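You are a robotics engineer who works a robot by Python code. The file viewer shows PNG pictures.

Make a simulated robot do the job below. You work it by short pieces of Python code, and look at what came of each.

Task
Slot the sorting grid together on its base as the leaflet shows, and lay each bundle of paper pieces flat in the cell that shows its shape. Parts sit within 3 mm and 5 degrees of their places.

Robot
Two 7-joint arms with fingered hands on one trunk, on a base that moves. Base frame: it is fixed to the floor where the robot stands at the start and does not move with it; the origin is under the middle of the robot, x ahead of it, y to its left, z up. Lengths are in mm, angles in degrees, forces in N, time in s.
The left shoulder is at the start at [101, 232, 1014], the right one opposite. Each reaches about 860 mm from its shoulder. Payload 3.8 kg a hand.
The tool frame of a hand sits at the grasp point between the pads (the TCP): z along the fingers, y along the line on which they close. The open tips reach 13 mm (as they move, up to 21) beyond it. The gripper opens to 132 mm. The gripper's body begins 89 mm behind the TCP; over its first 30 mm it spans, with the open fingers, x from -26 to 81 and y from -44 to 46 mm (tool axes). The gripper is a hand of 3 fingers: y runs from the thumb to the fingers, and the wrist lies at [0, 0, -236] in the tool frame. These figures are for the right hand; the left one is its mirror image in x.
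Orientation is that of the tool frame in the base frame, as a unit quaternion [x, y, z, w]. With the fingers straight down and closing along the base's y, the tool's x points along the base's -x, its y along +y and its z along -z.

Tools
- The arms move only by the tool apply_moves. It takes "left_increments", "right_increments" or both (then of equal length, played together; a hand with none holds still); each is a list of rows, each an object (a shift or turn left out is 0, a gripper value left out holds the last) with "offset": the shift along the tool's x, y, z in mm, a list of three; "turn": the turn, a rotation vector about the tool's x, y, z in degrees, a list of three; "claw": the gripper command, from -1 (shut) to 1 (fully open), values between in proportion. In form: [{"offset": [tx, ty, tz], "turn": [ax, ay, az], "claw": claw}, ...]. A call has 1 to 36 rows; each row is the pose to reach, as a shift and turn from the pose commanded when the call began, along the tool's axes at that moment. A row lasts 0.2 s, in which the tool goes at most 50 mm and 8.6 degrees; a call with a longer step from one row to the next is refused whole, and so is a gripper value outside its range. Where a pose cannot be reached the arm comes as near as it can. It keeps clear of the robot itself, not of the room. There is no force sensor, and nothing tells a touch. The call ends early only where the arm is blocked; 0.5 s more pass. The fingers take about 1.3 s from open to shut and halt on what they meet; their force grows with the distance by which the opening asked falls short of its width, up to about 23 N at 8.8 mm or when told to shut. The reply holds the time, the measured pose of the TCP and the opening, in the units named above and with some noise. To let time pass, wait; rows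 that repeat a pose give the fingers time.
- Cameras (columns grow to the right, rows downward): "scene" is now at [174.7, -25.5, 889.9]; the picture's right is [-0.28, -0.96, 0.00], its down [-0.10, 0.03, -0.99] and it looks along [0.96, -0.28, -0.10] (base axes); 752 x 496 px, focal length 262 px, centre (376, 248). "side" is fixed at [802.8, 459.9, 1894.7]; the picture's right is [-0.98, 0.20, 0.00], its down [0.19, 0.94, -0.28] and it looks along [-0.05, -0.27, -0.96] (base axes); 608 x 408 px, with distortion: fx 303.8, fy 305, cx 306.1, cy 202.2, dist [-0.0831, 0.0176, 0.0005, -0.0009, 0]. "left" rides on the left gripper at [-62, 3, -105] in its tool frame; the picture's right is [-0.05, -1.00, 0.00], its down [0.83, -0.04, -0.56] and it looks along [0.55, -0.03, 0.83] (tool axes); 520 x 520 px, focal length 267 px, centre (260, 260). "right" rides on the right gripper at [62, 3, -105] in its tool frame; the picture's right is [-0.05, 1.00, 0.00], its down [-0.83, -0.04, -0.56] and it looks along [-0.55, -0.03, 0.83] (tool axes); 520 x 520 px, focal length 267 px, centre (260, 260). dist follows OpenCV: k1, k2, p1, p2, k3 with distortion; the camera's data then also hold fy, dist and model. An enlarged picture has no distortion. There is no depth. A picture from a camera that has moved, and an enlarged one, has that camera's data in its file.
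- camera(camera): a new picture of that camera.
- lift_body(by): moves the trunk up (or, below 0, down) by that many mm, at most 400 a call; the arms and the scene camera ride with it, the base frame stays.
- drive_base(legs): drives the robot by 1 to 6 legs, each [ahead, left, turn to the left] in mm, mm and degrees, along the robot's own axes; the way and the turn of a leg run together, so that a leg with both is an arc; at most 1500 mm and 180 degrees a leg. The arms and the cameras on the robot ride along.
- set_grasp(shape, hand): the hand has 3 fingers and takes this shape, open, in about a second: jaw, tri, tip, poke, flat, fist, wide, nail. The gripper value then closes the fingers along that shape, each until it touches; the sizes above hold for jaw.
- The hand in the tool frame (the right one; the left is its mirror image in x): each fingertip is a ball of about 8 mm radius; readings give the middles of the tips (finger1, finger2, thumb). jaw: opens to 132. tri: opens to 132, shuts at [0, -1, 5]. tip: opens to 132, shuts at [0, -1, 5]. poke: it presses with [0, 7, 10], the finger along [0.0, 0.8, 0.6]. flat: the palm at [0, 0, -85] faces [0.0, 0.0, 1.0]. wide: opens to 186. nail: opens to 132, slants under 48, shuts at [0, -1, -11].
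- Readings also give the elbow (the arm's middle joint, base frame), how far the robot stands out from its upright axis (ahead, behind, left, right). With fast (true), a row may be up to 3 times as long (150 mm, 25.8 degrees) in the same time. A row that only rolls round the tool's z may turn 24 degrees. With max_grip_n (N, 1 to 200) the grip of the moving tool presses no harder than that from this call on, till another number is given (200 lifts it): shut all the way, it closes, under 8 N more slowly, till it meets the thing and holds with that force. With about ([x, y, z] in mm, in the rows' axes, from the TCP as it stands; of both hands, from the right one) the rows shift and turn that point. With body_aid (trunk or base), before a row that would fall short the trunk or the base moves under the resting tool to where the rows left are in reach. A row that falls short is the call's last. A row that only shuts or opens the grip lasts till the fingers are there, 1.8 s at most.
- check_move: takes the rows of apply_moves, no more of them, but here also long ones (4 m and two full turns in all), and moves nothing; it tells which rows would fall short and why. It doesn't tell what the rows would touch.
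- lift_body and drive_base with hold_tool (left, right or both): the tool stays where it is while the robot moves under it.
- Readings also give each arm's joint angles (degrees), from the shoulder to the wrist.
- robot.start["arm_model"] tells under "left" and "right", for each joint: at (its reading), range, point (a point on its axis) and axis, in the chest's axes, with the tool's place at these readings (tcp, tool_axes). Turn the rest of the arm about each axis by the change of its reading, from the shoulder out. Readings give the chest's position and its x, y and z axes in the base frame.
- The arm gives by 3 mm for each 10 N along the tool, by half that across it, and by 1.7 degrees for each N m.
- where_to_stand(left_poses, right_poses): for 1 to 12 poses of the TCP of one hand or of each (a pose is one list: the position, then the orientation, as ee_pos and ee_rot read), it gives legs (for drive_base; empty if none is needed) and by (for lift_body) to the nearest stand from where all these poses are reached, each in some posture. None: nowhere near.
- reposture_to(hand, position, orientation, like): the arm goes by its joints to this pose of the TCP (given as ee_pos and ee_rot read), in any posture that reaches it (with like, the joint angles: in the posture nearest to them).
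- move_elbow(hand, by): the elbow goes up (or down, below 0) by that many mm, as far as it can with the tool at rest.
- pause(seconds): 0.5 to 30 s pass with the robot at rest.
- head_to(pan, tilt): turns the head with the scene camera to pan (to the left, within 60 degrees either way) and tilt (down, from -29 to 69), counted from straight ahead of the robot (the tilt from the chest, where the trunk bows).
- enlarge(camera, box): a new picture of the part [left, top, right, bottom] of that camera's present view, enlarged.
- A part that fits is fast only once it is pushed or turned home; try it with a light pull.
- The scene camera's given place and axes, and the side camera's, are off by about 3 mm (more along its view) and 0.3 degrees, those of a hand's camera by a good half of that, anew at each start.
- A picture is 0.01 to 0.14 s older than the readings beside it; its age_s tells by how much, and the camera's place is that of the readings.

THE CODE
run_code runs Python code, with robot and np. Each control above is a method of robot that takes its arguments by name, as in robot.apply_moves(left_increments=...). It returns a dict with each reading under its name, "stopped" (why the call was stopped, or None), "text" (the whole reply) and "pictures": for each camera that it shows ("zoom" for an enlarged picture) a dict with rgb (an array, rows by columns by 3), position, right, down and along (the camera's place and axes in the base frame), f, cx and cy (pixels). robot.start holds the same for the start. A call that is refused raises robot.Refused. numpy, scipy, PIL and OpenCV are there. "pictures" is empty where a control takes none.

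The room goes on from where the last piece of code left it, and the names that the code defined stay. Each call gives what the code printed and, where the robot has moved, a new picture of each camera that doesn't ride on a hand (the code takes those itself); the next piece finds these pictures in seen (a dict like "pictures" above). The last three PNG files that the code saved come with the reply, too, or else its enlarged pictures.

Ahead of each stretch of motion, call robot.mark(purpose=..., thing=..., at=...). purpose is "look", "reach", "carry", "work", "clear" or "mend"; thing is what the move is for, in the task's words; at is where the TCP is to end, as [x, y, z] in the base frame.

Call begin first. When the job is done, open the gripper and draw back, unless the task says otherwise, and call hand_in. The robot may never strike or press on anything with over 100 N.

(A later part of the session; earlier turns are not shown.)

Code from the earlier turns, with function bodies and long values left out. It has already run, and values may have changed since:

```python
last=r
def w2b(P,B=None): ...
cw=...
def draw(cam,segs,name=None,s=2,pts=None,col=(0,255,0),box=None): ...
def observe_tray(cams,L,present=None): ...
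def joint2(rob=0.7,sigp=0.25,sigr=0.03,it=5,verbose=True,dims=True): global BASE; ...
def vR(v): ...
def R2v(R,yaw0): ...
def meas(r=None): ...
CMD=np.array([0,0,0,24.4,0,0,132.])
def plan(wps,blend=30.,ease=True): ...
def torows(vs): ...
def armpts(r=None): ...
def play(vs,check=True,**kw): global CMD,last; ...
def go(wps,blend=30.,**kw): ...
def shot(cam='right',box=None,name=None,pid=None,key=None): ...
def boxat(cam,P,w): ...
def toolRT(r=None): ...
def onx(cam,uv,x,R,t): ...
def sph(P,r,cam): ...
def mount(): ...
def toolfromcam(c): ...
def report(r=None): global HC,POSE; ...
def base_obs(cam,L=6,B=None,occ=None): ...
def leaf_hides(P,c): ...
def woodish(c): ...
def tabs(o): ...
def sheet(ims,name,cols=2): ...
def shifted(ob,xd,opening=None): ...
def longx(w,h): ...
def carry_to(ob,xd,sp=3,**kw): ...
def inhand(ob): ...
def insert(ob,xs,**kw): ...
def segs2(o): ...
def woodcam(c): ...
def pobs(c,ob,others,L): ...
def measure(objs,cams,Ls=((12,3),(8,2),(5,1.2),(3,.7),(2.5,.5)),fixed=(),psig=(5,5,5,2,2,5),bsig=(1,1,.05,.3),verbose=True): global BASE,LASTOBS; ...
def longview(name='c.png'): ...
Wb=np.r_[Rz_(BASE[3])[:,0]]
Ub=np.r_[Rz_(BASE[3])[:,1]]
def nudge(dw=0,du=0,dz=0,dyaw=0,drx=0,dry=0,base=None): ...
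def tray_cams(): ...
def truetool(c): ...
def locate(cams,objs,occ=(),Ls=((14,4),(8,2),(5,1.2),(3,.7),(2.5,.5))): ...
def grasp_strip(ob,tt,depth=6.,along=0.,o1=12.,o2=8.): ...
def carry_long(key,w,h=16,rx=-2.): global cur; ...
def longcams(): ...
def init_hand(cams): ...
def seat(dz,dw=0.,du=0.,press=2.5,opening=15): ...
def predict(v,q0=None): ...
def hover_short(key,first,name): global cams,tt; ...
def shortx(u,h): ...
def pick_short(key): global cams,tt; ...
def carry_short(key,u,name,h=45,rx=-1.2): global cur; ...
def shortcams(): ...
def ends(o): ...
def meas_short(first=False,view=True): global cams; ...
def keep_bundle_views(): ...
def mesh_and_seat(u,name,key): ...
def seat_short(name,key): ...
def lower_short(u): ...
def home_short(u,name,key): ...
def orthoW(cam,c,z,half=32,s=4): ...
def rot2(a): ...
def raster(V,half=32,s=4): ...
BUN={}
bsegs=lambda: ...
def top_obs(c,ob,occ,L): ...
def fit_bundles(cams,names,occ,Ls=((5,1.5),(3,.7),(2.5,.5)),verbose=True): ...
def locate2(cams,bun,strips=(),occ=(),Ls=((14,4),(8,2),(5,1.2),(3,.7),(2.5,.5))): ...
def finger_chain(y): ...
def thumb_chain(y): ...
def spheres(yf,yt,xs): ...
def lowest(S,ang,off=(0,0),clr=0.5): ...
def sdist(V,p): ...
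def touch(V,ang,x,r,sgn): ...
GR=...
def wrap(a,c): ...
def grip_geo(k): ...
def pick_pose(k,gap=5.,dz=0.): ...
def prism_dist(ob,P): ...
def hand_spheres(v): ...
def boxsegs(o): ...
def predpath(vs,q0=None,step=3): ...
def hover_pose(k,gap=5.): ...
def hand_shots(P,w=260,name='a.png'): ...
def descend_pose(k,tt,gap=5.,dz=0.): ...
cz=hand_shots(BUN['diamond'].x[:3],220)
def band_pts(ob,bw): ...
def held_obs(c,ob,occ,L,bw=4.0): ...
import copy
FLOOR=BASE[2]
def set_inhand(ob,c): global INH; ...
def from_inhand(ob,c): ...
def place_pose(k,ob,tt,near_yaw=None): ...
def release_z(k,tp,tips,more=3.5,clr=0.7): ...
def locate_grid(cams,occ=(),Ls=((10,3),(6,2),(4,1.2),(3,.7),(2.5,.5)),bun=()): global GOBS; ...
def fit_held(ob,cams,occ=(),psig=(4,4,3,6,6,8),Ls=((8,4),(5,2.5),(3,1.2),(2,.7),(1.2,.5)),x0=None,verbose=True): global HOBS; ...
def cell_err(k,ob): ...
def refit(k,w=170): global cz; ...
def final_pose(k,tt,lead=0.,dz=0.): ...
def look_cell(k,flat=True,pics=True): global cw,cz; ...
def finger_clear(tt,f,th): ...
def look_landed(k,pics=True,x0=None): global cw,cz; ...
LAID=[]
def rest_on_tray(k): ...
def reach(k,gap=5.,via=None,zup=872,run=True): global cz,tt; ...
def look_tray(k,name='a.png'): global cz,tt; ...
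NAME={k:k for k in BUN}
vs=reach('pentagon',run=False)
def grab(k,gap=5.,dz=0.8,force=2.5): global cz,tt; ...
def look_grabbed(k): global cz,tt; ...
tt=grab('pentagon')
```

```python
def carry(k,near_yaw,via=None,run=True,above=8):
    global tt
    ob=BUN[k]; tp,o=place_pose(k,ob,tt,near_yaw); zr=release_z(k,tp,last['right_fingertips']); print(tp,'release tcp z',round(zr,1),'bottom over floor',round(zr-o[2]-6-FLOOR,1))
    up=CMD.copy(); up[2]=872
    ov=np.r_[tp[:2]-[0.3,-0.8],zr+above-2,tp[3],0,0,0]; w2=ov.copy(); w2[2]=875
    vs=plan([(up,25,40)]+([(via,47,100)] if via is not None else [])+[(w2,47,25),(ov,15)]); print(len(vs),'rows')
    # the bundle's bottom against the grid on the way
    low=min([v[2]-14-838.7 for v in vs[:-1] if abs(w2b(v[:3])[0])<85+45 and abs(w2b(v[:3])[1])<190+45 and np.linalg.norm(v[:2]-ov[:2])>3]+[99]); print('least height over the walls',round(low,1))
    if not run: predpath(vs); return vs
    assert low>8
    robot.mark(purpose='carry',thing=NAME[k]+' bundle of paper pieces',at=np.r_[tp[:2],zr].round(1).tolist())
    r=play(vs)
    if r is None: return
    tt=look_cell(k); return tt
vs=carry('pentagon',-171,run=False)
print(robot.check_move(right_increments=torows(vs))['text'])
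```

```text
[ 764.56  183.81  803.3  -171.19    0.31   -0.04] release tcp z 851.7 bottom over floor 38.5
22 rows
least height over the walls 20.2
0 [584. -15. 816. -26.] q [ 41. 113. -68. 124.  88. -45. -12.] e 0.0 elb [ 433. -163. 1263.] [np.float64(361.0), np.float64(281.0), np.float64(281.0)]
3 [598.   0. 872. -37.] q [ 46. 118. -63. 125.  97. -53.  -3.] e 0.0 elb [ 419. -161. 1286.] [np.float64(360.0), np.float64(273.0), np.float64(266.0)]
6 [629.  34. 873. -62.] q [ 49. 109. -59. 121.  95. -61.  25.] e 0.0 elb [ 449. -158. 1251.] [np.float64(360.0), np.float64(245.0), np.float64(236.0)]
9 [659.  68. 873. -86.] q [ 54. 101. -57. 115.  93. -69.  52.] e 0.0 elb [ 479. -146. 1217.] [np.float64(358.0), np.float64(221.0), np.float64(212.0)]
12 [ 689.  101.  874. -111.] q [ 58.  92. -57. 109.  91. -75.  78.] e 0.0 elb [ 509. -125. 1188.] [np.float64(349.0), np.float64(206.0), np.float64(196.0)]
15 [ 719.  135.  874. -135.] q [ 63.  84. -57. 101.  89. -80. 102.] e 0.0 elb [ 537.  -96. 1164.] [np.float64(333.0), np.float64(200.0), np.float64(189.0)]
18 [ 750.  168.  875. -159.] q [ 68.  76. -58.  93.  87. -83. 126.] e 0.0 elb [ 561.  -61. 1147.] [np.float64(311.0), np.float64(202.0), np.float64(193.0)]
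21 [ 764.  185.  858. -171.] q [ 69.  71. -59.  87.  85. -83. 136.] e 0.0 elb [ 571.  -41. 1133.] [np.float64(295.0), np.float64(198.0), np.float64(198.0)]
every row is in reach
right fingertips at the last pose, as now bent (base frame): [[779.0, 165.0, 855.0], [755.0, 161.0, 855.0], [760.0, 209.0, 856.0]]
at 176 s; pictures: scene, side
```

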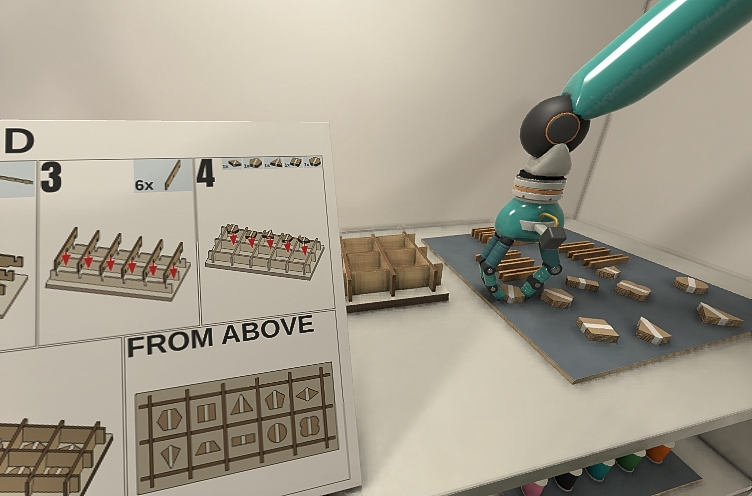

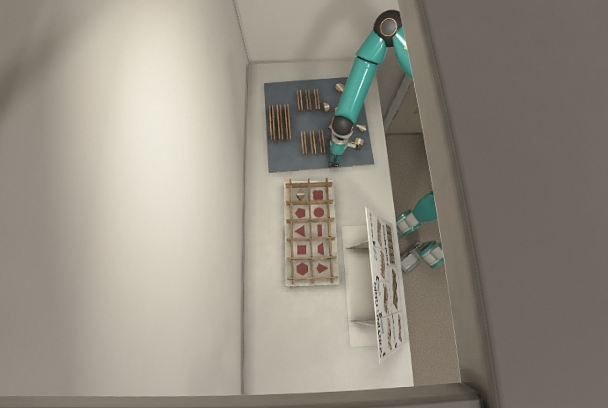

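```python
def look_cell(k,flat=True,pics=True):
    global cz,cw
    ob=BUN[k]; from_inhand(ob,HC)
    cz=shot('right',boxat('right',ob.x[:3]+[0,0,6],170)); cw=shot('right',[90,40,430,380])
    init_hand([cw]); from_inhand(ob,cw)
    tt=locate_grid([cw,HC],occ=[ob]+[BUN[j] for j in LAID]); cz.extra=cw.extra; from_inhand(ob,cw); print('rigid   ',cell_err(k,ob))
    o2=copy.deepcopy(ob); fit_held(o2,[cz],psig=(2,2,2,4,4,4),Ls=((4,2),(3,1.2),(2,.7),(1.2,.5)),verbose=False); print('free    ',cell_err(k,o2))
    x0=ob.x.copy(); x0[4:]=0; ob.x=o2.x.copy()
    if flat: fit_held(ob,[cz],psig=(2,2,.2,4,.1,.1),Ls=((2,.7),(1.2,.5)),x0=x0)
    print('measured',cell_err(k,ob)); set_inhand(ob,cz)
    if pics: draw(cw,ob.segs(),'a.png',s=2,pts=GOBS[0]); draw(cz,ob.segs(),'b.png',s=2,pts=HOBS[0])
    return tt
tt=carry('pentagon',-171)
```

```text
[ 764.56  183.81  803.3  -171.19    0.31   -0.04] release tcp z 851.7 bottom over floor 38.5
22 rows
least height over the walls 20.2
t 181.2 stopped None | pose [ 763.67  186.08  861.17 -171.26    0.07    0.28   27.5 ] err [-0.59  1.47  3.42 -0.07  0.07  0.28] read-cam [ 1.33  1.72 -0.77  0.09  0.03 -0.05] 
  q [70.0, 71.2, -60.7, 86.5, 85.9, -82.0, 136.3] elbow [569.8, -39.3, 1140.7] leaf 197 tips [[11.6, 23.0, 6.5], [-11.8, 21.3, 4.8], [0.4, -23.2, 4.2]]
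grid pts [250, 1179] tcp [ 764.94  185.78  860.24 -171.25    0.05    0.13] err [ 0.68  1.17  2.49 -0.06  0.05  0.13] vs reading [-0.06 -2.02 -0.16] sd [0.15 0.19 0.08]
rigid    [ 0.09  1.97 46.99 -0.06 -0.3  -0.22]
free     [-0.55  1.53 45.76  0.33 -1.22  2.88]
held [765.53 185.1  852.07  -8.49  -0.07   0.09] sd [0.07 0.03 0.11 0.12 0.09 0.1 ] [array([ 3.99, -0.14])] [(41, 0.4), (42, 0.13)]
measured [ 0.51  1.87 47.28  0.87 -0.07  0.09]
at 181 s; pictures: scene, side, a.png, b.png
```

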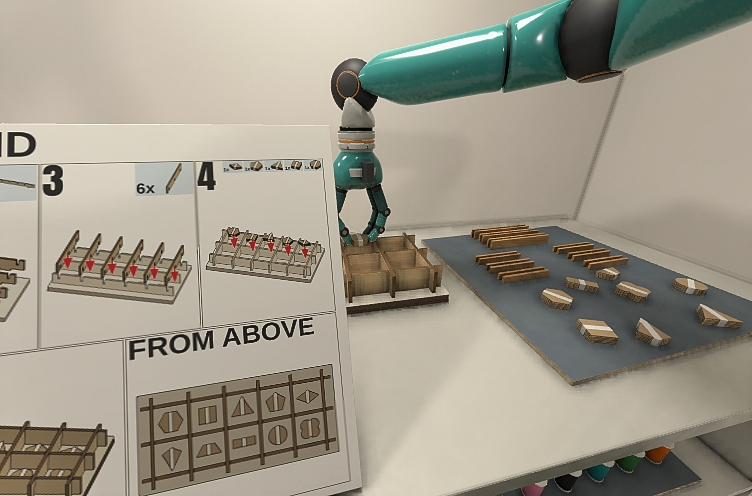

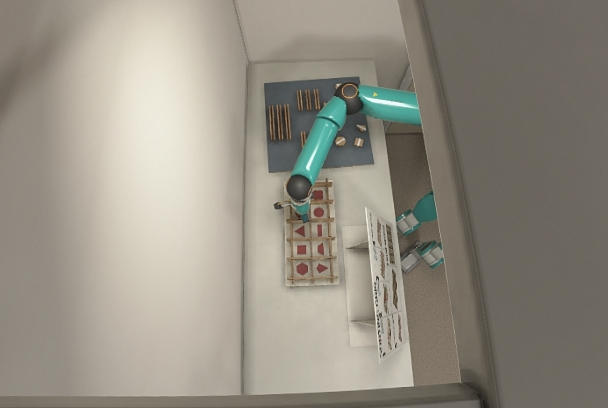

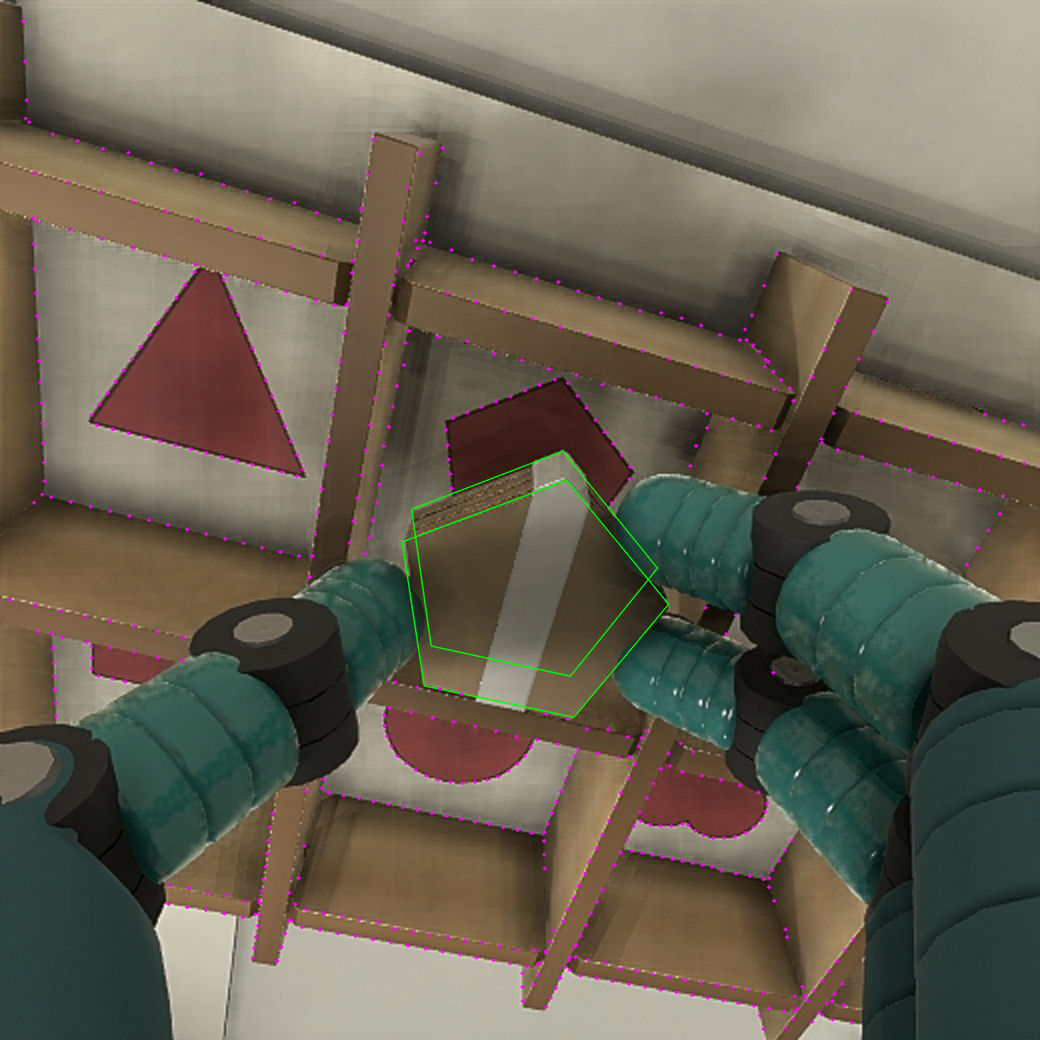

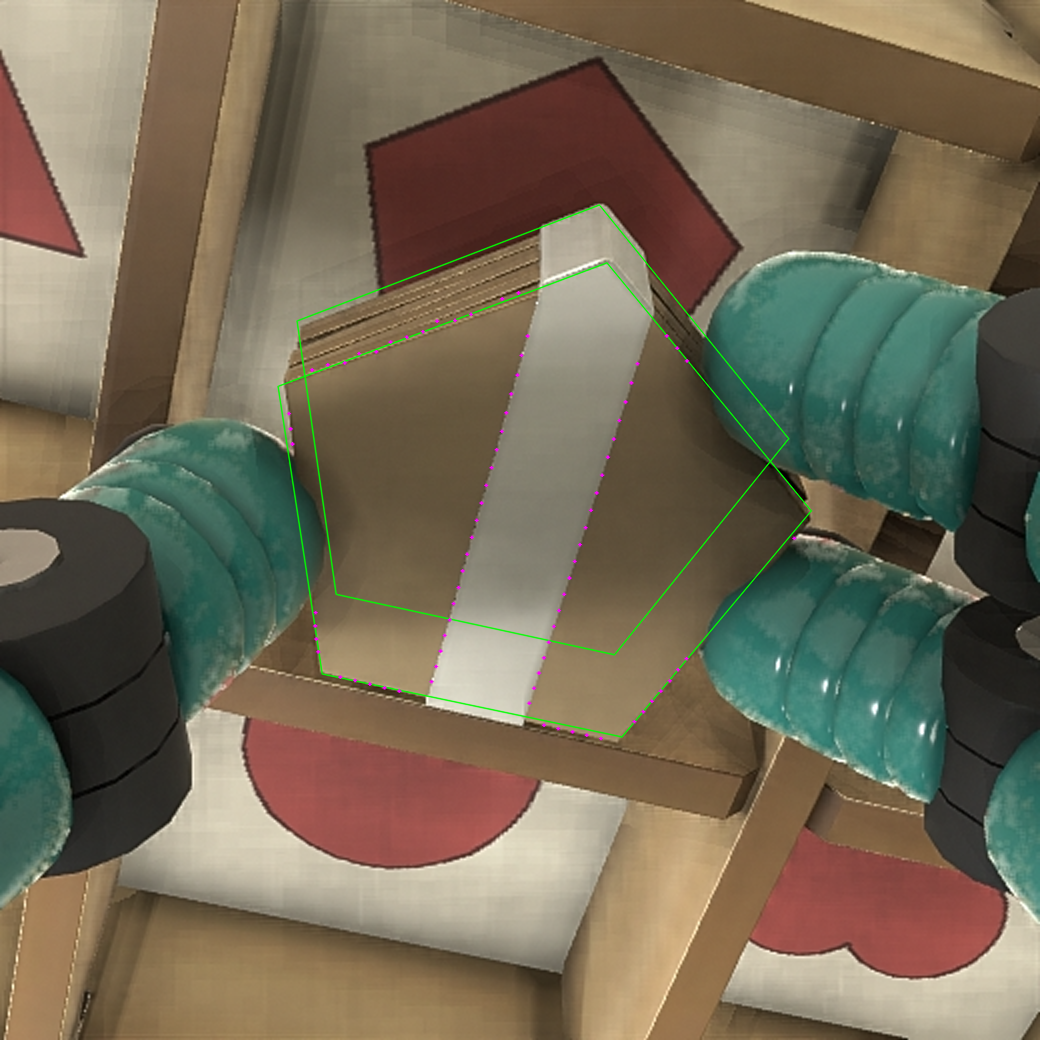

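```python
DROPS={}
def final_pose(k,tt,lead=0.,dz=0.,bias=(0,0)):
    ob=BUN[k]; o2=copy.deepcopy(ob); o2.x[3]+=lead
    tp,o=place_pose(k,o2,tt,tt[3]); R=vR(np.r_[tp,0]); tp[:2]+=(R[:,0]*bias[0]+R[:,1]*bias[1])[:2]
    tp[2]=release_z(k,tp,last['right_fingertips'],more=4)+dz
    v=CMD.copy(); v[:4]+=tp[:4]-tt[:4]; print('to',v,'bottom over floor',round(tp[2]-o[2]-6-FLOOR,1)); return v
def let_go(k,more=9.):
    global tt
    ob=BUN[k]; x0=ob.x.copy(); R=vR(np.r_[tt,0]); tips=last['right_fingertips']; vo=CMD.copy(); vo[6]=last['right_grip_width']+more
    r=play([vo]); tt=look_landed(k); LAID.append(k)
    d=R.T@(ob.x[:3]-x0[:3]); DROPS[k]=np.r_[d[:2],ob.x[3]-x0[3]]; print('drift in tool x,y, yaw',DROPS[k],tips,'->',last['right_fingertips'])
def lower_and_drop(k,bias=(0,1.0),dz=0.5,tol=1.1):
    global tt
    v=final_pose(k,tt,dz=dz,bias=bias); r=go([(v,5)])
    tt=look_cell(k); R=vR(np.r_[tt,0]); e=cell_err(k,BUN[k]); b=R[:,0]*bias[0]+R[:,1]*bias[1]; b=np.array([b@Wb,b@Ub])
    w=last['right_grip_width']; print('clear at release',finger_clear(tt,(w+8)/2+8,(w+8)/2+9),'off aim',e[:2]-b)
    if np.linalg.norm(e[:2]-b)<tol and abs(e[3])<1.5: let_go(k)
lower_and_drop('pentagon')
```

```text
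to [ 763.6   181.87  850.25 -172.06    0.      0.      0.  ] bottom over floor 39.8
t 181.8 stopped None | pose [ 762.41  183.31  851.79 -171.68    0.01    0.26   27.5 ] err [-1.19  1.45  1.54  0.38  0.01  0.26] read-cam [ 2.79 -0.21  0.61 -0.06 -0.02 -0.03] 
  q [69.0, 71.3, -60.8, 86.4, 85.4, -81.0, 136.5] elbow [571.5, -38.3, 1138.0] leaf 197 tips [[11.6, 23.0, 6.5], [-11.8, 21.3, 4.8], [0.4, -23.2, 4.2]]
grid pts [233, 1066] tcp [ 763.9   181.87  851.35 -171.74    0.      0.09] err [ 0.31 -0.    1.1   0.32  0.    0.09] vs reading [-1.3  -1.23 -1.05] sd [0.15 0.17 0.08]
rigid    [ 0.11 -2.17 38.39  0.38 -0.12  0.11]
free     [-0.88 -2.5  37.   -0.24 -1.24  2.72]
held [764.6  181.18 843.34  -9.01  -0.09   0.08] sd [0.07 0.03 0.11 0.12 0.09 0.1 ] [array([ 3.98, -0.14])] [(40, 0.47), (42, 0.15)]
measured [ 0.22 -2.14 38.55  0.35 -0.09  0.08]
clear at release [3.5, -0.2, 2.1] off aim [-0.08 -1.19]
at 182 s; pictures: scene, side, a.png, b.png
```

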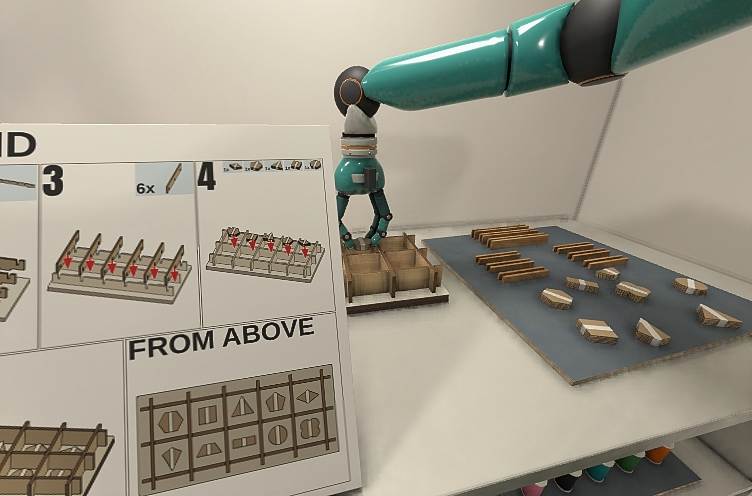

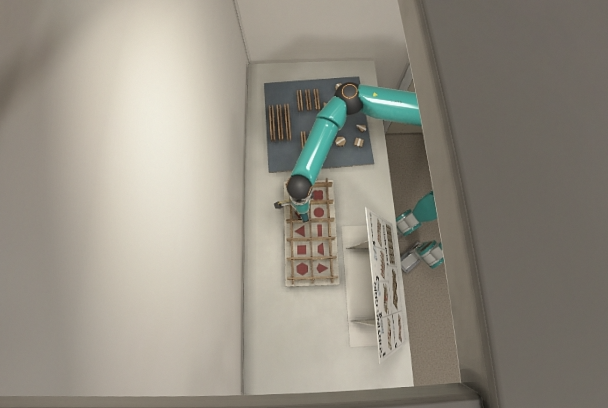

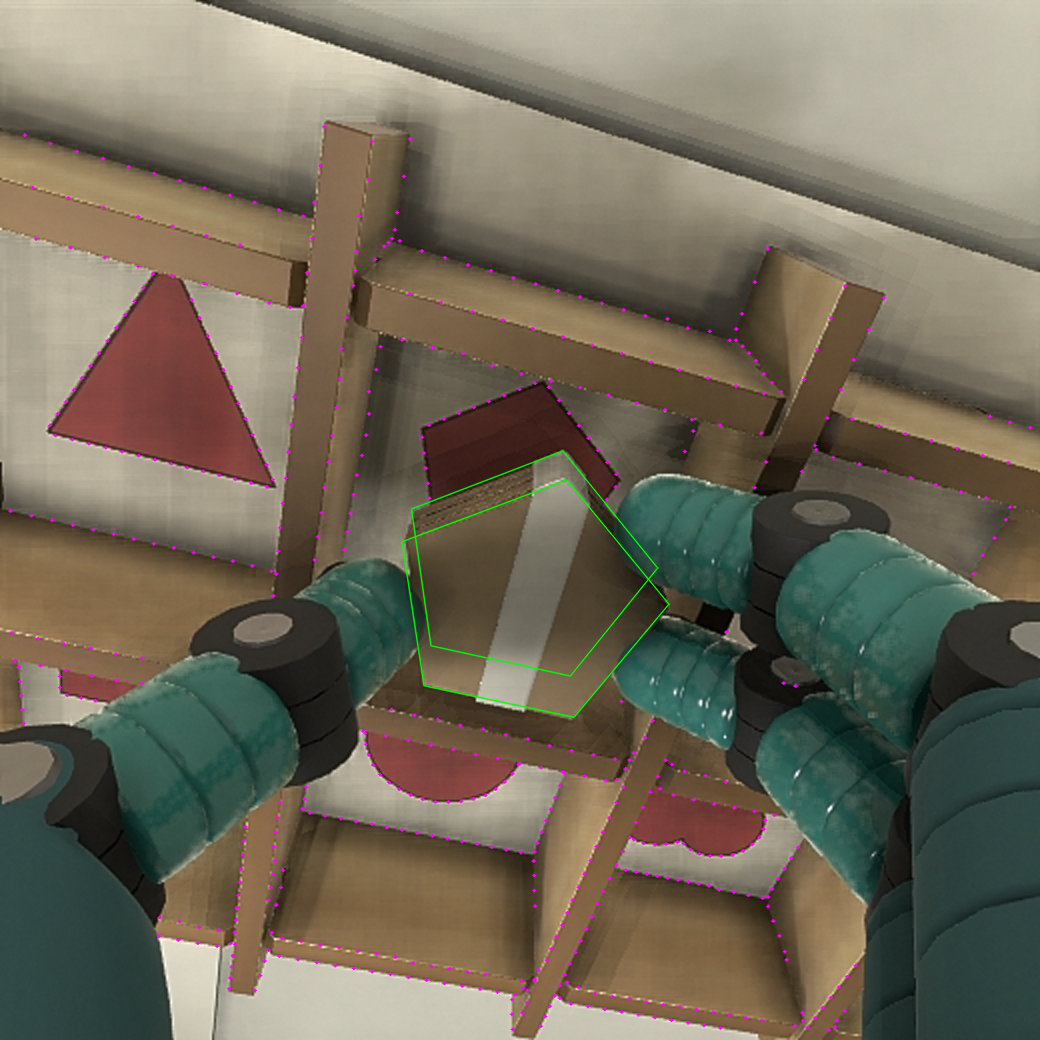

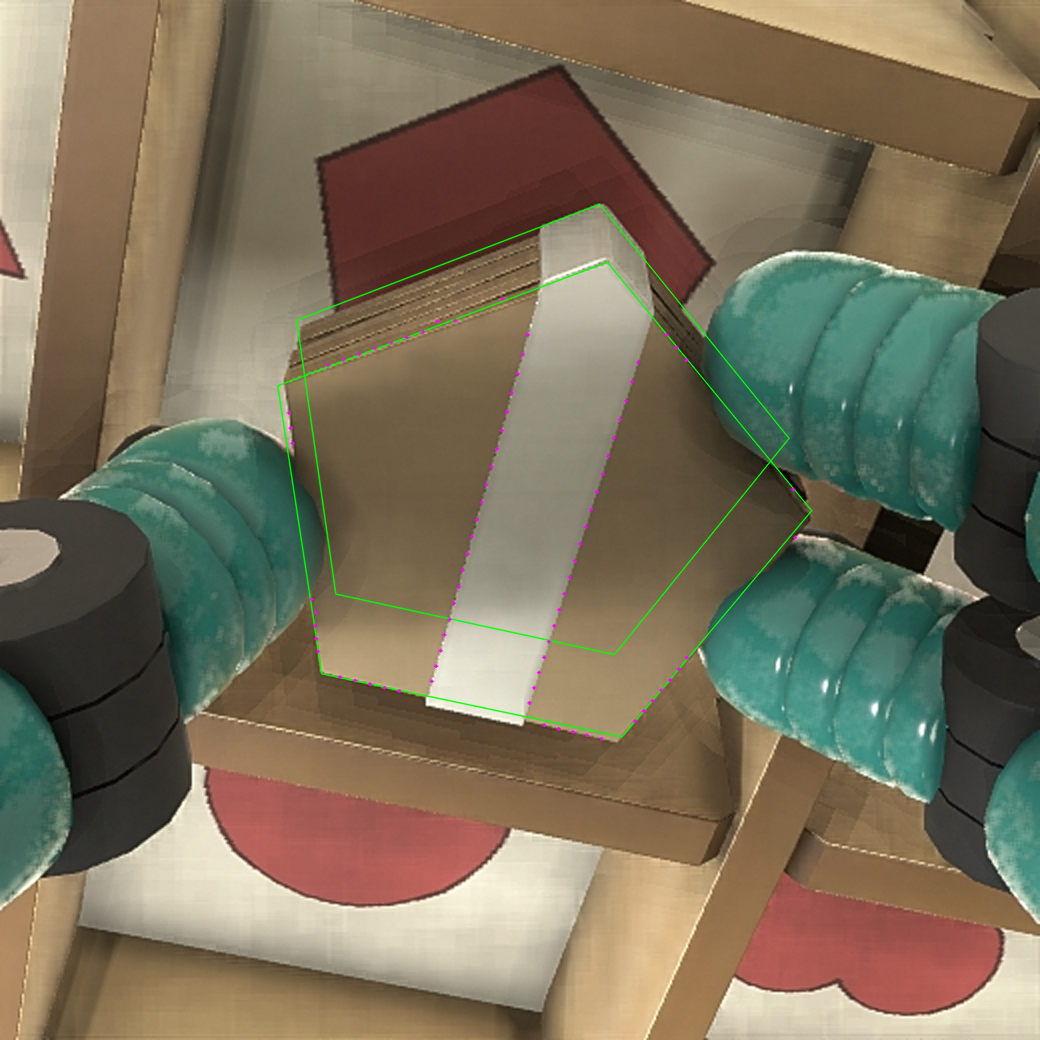

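```python
r=play([nudge(0,1.3,0.4)])
tt=look_cell('pentagon',pics=False)
let_go('pentagon')
```

```text
t 182.3 stopped None | pose [ 761.93  184.5   852.26 -171.79    0.04    0.29   27.5 ] err [-1.88  1.35  1.61  0.27  0.04  0.29] read-cam [ 2.77  0.2  -1.86  0.05  0.06 -0.05] 
  q [69.0, 71.2, -60.8, 86.6, 85.4, -81.1, 136.7] elbow [571.9, -39.6, 1134.4] leaf 196 tips [[11.6, 23.0, 6.5], [-11.8, 21.3, 4.8], [0.4, -23.2, 4.2]]
grid pts [235, 1068] tcp [ 763.42  183.21  851.23 -171.76    0.03    0.12] err [-0.39  0.06  0.58  0.3   0.03  0.12] vs reading [-1.28 -1.49  0.83] sd [0.15 0.17 0.08]
rigid    [-0.47 -0.89 38.43  0.33 -0.05  0.06]
free     [-1.59 -1.26 36.84 -0.22 -1.26  2.75]
held [764.14 182.54 843.29  -9.08  -0.09   0.06] sd [0.07 0.03 0.11 0.12 0.09 0.09] [array([ 3.98, -0.15])] [(38, 0.43), (42, 0.19)]
measured [-0.45 -0.88 38.5   0.28 -0.09  0.06]
t 183.3 stopped None | pose [ 761.94  184.48  852.46 -171.77    0.03    0.29   34.  ] err [-1.87  1.32  1.81  0.29  0.03  0.29] read-cam [ 2.76  0.32 -1.86  0.03  0.06 -0.06] 
  q [69.0, 71.2, -60.8, 86.6, 85.4, -81.1, 136.7] elbow [571.9, -39.6, 1134.4] leaf 196 tips [[11.8, 25.9, 6.6], [-12.4, 26.1, 6.0], [-0.2, -26.8, 4.9]]
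grid pts [192, 1050] tcp [ 763.46  183.36  851.31 -171.7    -0.      0.07] err [-0.35  0.2   0.66  0.36 -0.    0.07] vs reading [-1.24 -1.44  0.71] sd [0.16 0.18 0.08]
held [763.75 182.82 804.58  -9.66  -0.     0.  ] sd [0.07 0.03 0.14 0.15 0.1  0.1 ] [array([ 3.97, -0.05])] [(59, 0.44), (42, 0.33)]
LANDED pentagon [-0.88 -0.66 -0.21 -0.3  -0.    0.  ]
drift in tool x,y, yaw [-0.42 -0.31 -0.58] [[11.6, 23.0, 6.5], [-11.8, 21.3, 4.8], [0.4, -23.2, 4.2]] -> [[11.8, 25.9, 6.6], [-12.4, 26.1, 6.0], [-0.2, -26.8, 4.9]]
at 183 s; pictures: scene, side, a.png, b.png
```

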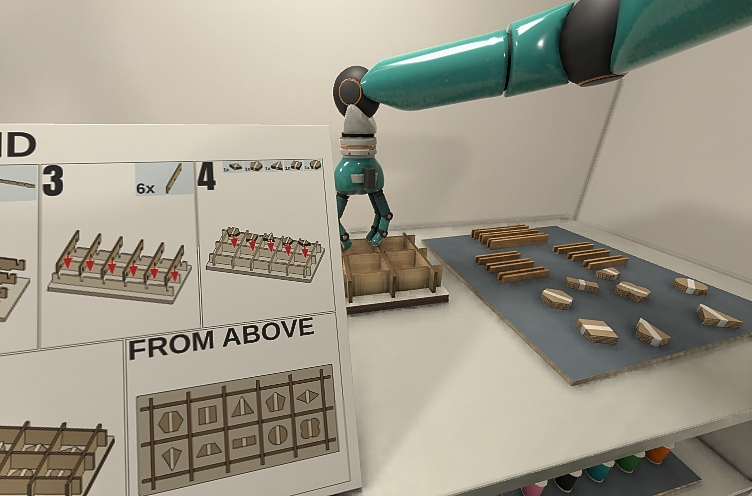

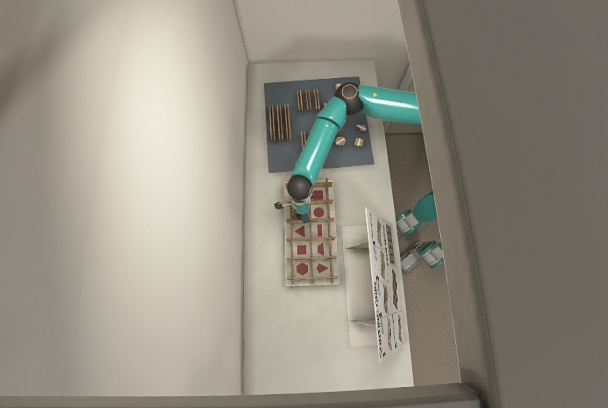

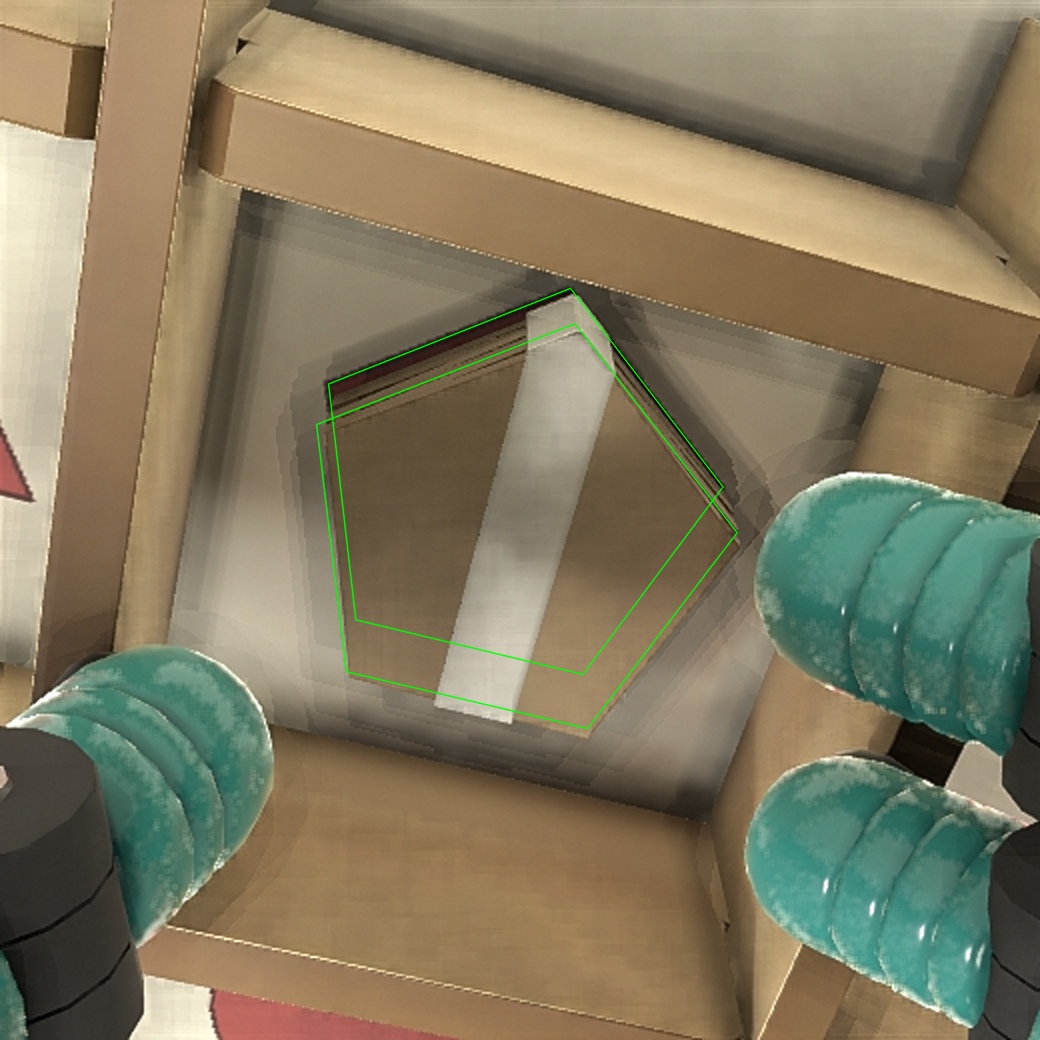

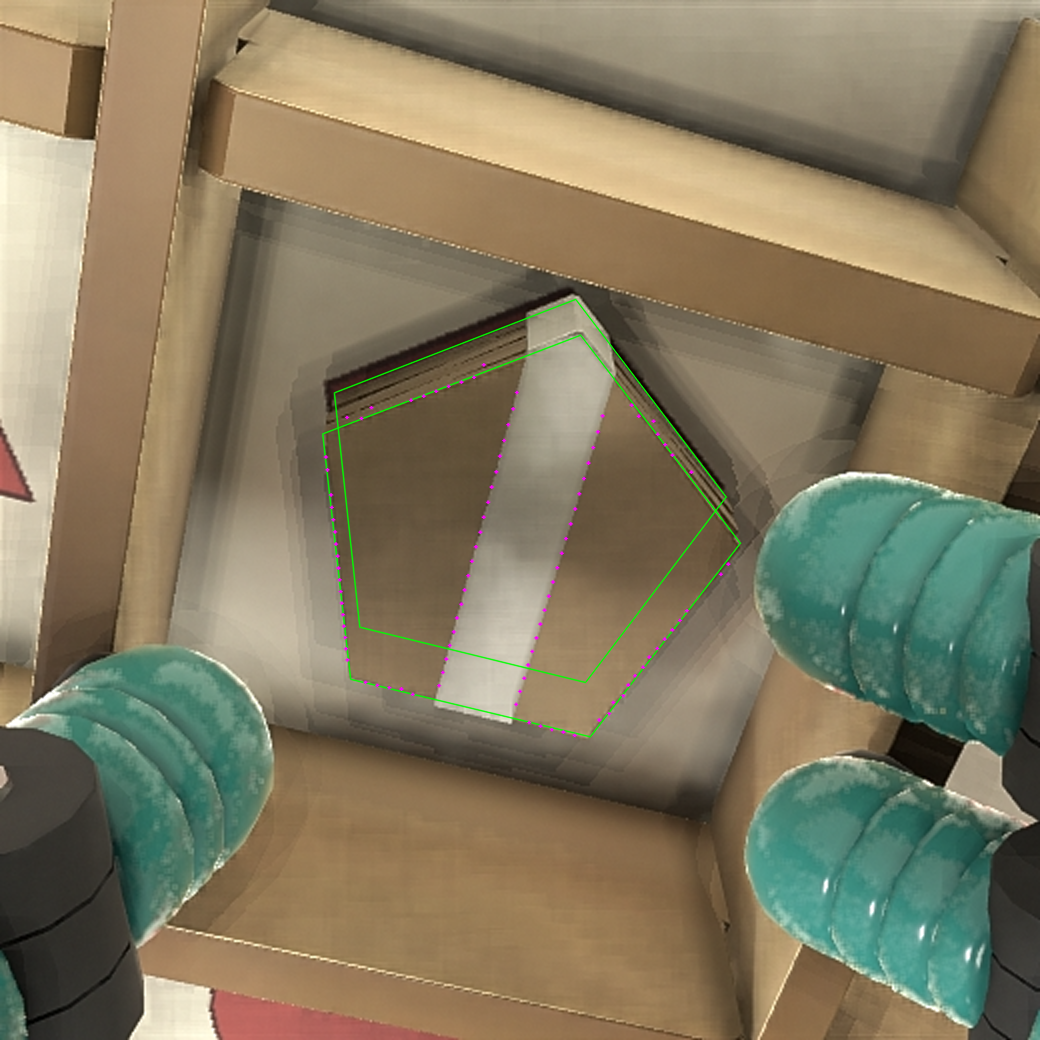

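```python
vs=reach('triangle',gap=8,run=False)
c=robot.check_move(right_increments=torows(vs))['text']; print(c)
if c.startswith('every'): tt=reach('triangle',gap=8); print(pick_pose('triangle',8))
```

```text
16 rows [ 436.08 -247.68  822.   -124.26    0.      0.     40.75]
0 [ 764.  183.  864. -172.] q [ 70.  72. -60.  87.  86. -83. 137.] e 0.0 elb [ 570.  -41. 1141.] [np.float64(298.0), np.float64(200.0), np.float64(198.0)]
3 [ 696.   93.  871. -162.] q [ 60.  92. -59. 107.  91. -74. 127.] e 0.0 elb [ 508. -124. 1191.] [np.float64(351.0), np.float64(215.0), np.float64(206.0)]
6 [ 615.  -13.  870. -150.] q [ 50. 116. -67. 121.  98. -54. 105.] e 0.0 elb [ 421. -163. 1278.] [np.float64(362.0), np.float64(287.0), np.float64(280.0)]
9 [ 534. -119.  869. -139.] q [ 48. 133. -87. 124. 108. -37.  69.] e 0.0 elb [ 351. -158. 1339.] [np.float64(362.0), np.float64(393.0), np.float64(388.0)]
12 [ 453. -225.  868. -127.] q [  60.  142. -114.  116.  119.  -34.   25.] e 0.0 elb [ 286. -164. 1344.] [np.float64(360.0), np.float64(511.0), np.float64(506.0)]
15 [ 436. -248.  822. -124.] q [  66.  136. -127.  111.  121.  -27.   17.] e 0.0 elb [ 302. -179. 1317.] [np.float64(360.0), np.float64(533.0), np.float64(531.0)]
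every row is in reach
right fingertips at the last pose, as now bent (base frame): [[464.0, -252.0, 818.0], [451.0, -272.0, 818.0], [414.0, -233.0, 819.0]]
16 rows [ 436.08 -247.68  822.   -124.26    0.      0.     40.75]
t 187.0 stopped None | pose [ 434.78 -248.94  824.32 -124.06    0.18    0.06   38.4 ] err [-1.3  -1.26  2.32  0.2   0.18  0.06] read-cam [ 1.32  2.34  0.48 -0.14  0.02  0.05] 
  q [62.4, 135.7, -124.8, 111.1, 125.1, -25.6, 13.8] elbow [309.8, -175.7, 1322.0] leaf 359 tips [[12.5, 27.6, 5.3], [-11.5, 28.2, 6.3], [0.7, -29.9, 5.3]]
located 87 pts; tcp [ 435.69 -248.44  823.93 -124.04    0.23    0.04] err [-0.39 -0.76  1.93  0.22  0.23  0.04] vs reading [-0.41 -1.84 -0.87] sd [0.31 0.27 0.15]
held [ 436.5  -248.5   795.03  326.02   -0.01    0.  ] sd [0.03 0.04 0.05 0.12 0.05 0.05] [array([3.93, 0.14])] [(75, 0.19), (36, 0.59)]
refit by [0.02 0.04 0.01 0.27]
[ 436.4  -248.43  802.65 -123.98    0.      0.     40.75]
at 187 s; pictures: scene, side, a.png
```

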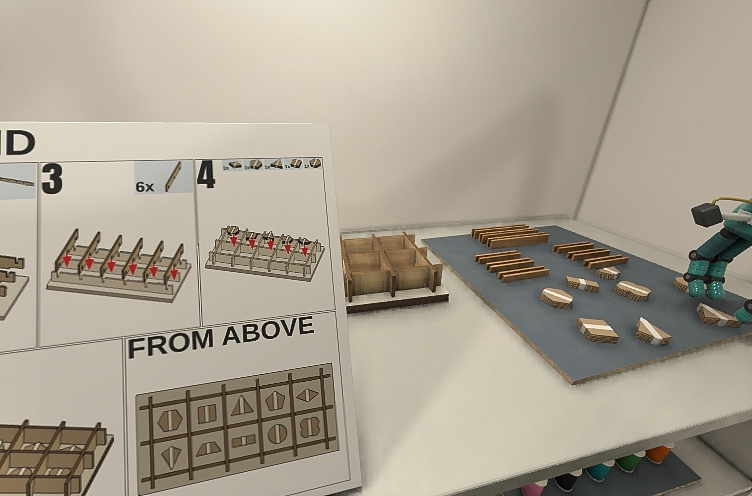

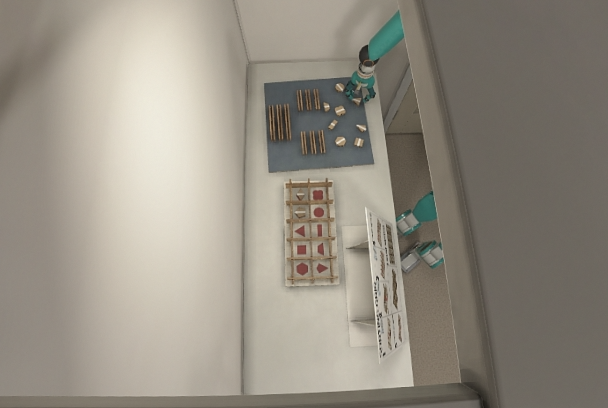

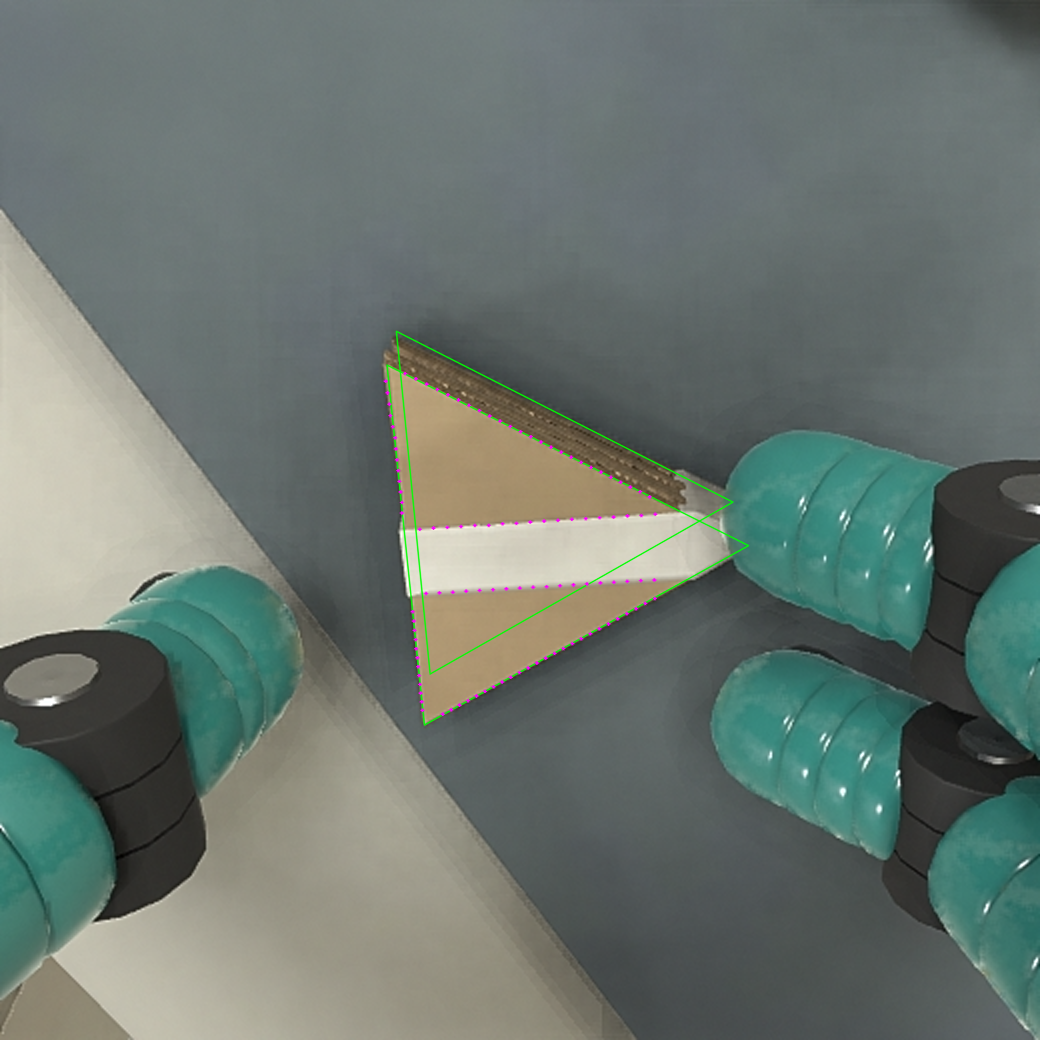

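```python
tt=grab('triangle',gap=8)
```

```text
t 189.2 stopped None | pose [ 437.14 -248.13  803.72 -124.1     0.12   -0.04   19.4 ] err [ 0.35 -0.45  2.2   0.1   0.12 -0.04] read-cam [-0.24  0.53  0.38 -0.11  0.04 -0.01] 
  q [63.9, 132.0, -128.4, 109.5, 126.1, -22.3, 13.6] elbow [325.7, -180.4, 1309.2] leaf 358 tips [[11.8, 13.0, 7.1], [-11.9, 18.4, 5.0], [-0.1, -22.9, 4.8]]
located 35 pts; tcp [ 437.4  -248.4   803.76 -124.15    0.11   -0.09] err [ 0.62 -0.73  2.24  0.05  0.11 -0.09] vs reading [ 0.5  -0.8  -0.34] sd [0.25 0.3  0.27]
held [ 435.06 -247.23  796.5   324.9     0.36    2.  ] sd [0.31 0.31 0.65 0.19 0.9  0.57] [array([3.94, 0.19])] [(61, 0.18), (34, 0.26)]
held [ 434.94 -247.55  795.92  325.18   -0.1     0.06] sd [0.07 0.08 0.16 0.11 0.1  0.1 ] [array([3.95, 0.13])] [(62, 0.28), (35, 0.78)]
moved by [-1.56  0.95  0.88 -0.84]
at 189 s; pictures: scene, side, a.png
```

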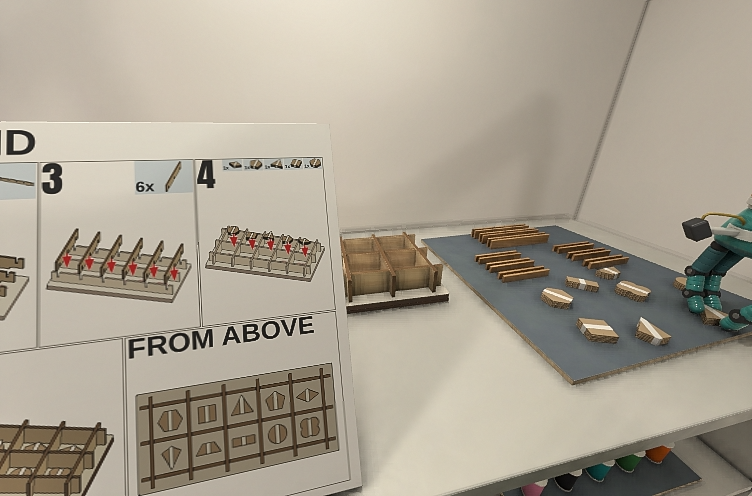

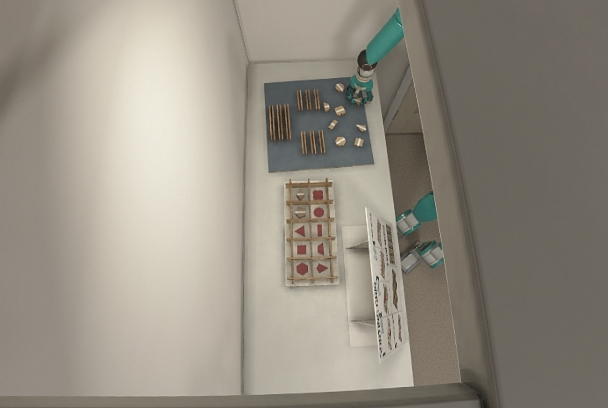

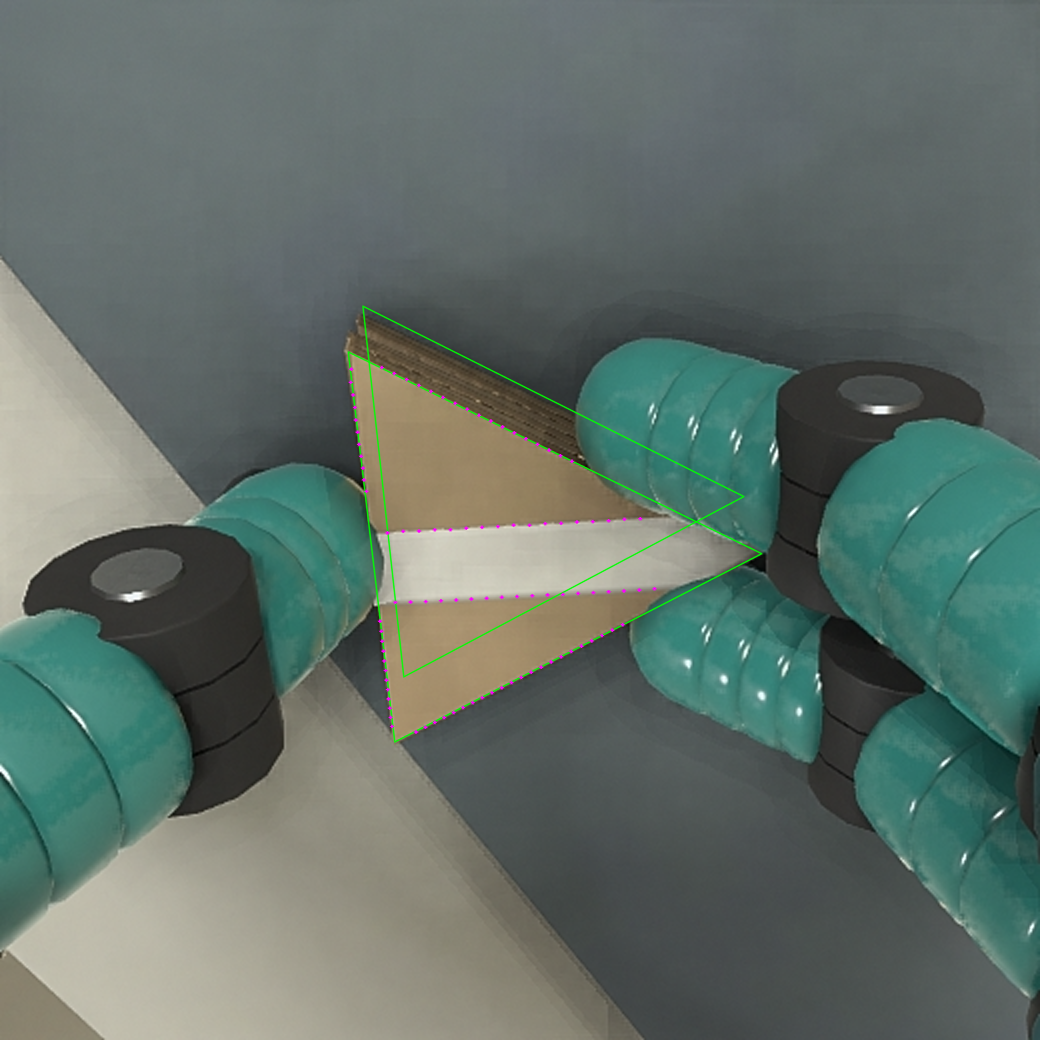

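```python
tt=carry('triangle',-99)
```

```text
[778.38 250.72 803.76 -98.69   0.11  -0.09] release tcp z 849.4 bottom over floor 36.8
18 rows
least height over the walls 21.1
t 193.3 stopped None | pose [777.24 251.14 858.18 -98.72  -0.09   0.17  17.7 ] err [-0.84 -0.39  2.79 -0.03 -0.09  0.17] read-cam [-1.24  1.26 -1.08  0.12  0.02 -0.08] 
  q [75.6, 61.2, -62.6, 78.6, 83.7, -84.2, 66.2] elbow [590.8, 18.5, 1128.1] leaf 171 tips [[12.2, 9.7, 5.4], [-11.9, 18.4, 5.0], [-0.7, -22.3, 5.3]]
grid pts [239, 1096] tcp [777.01 251.07 856.86 -98.72  -0.14   0.08] err [-1.06 -0.45  1.47 -0.04 -0.14  0.08] vs reading [ 1.01 -1.33 -0.24] sd [0.2  0.15 0.08]
rigid    [-1.37  0.15 44.22 -0.04  0.07 -0.19]
free     [-1.28 -0.01 44.64 -2.33  0.91  2.43]
held [774.55 250.26 848.86 -11.22  -0.02   0.1 ] sd [0.03 0.08 0.12 0.09 0.09 0.1 ] [array([4.04, 0.01])] [(52, 0.21), (34, 0.77)]
measured [-1.19 -0.36 44.07 -1.86 -0.02  0.1 ]
at 193 s; pictures: scene, side, a.png, b.png
```

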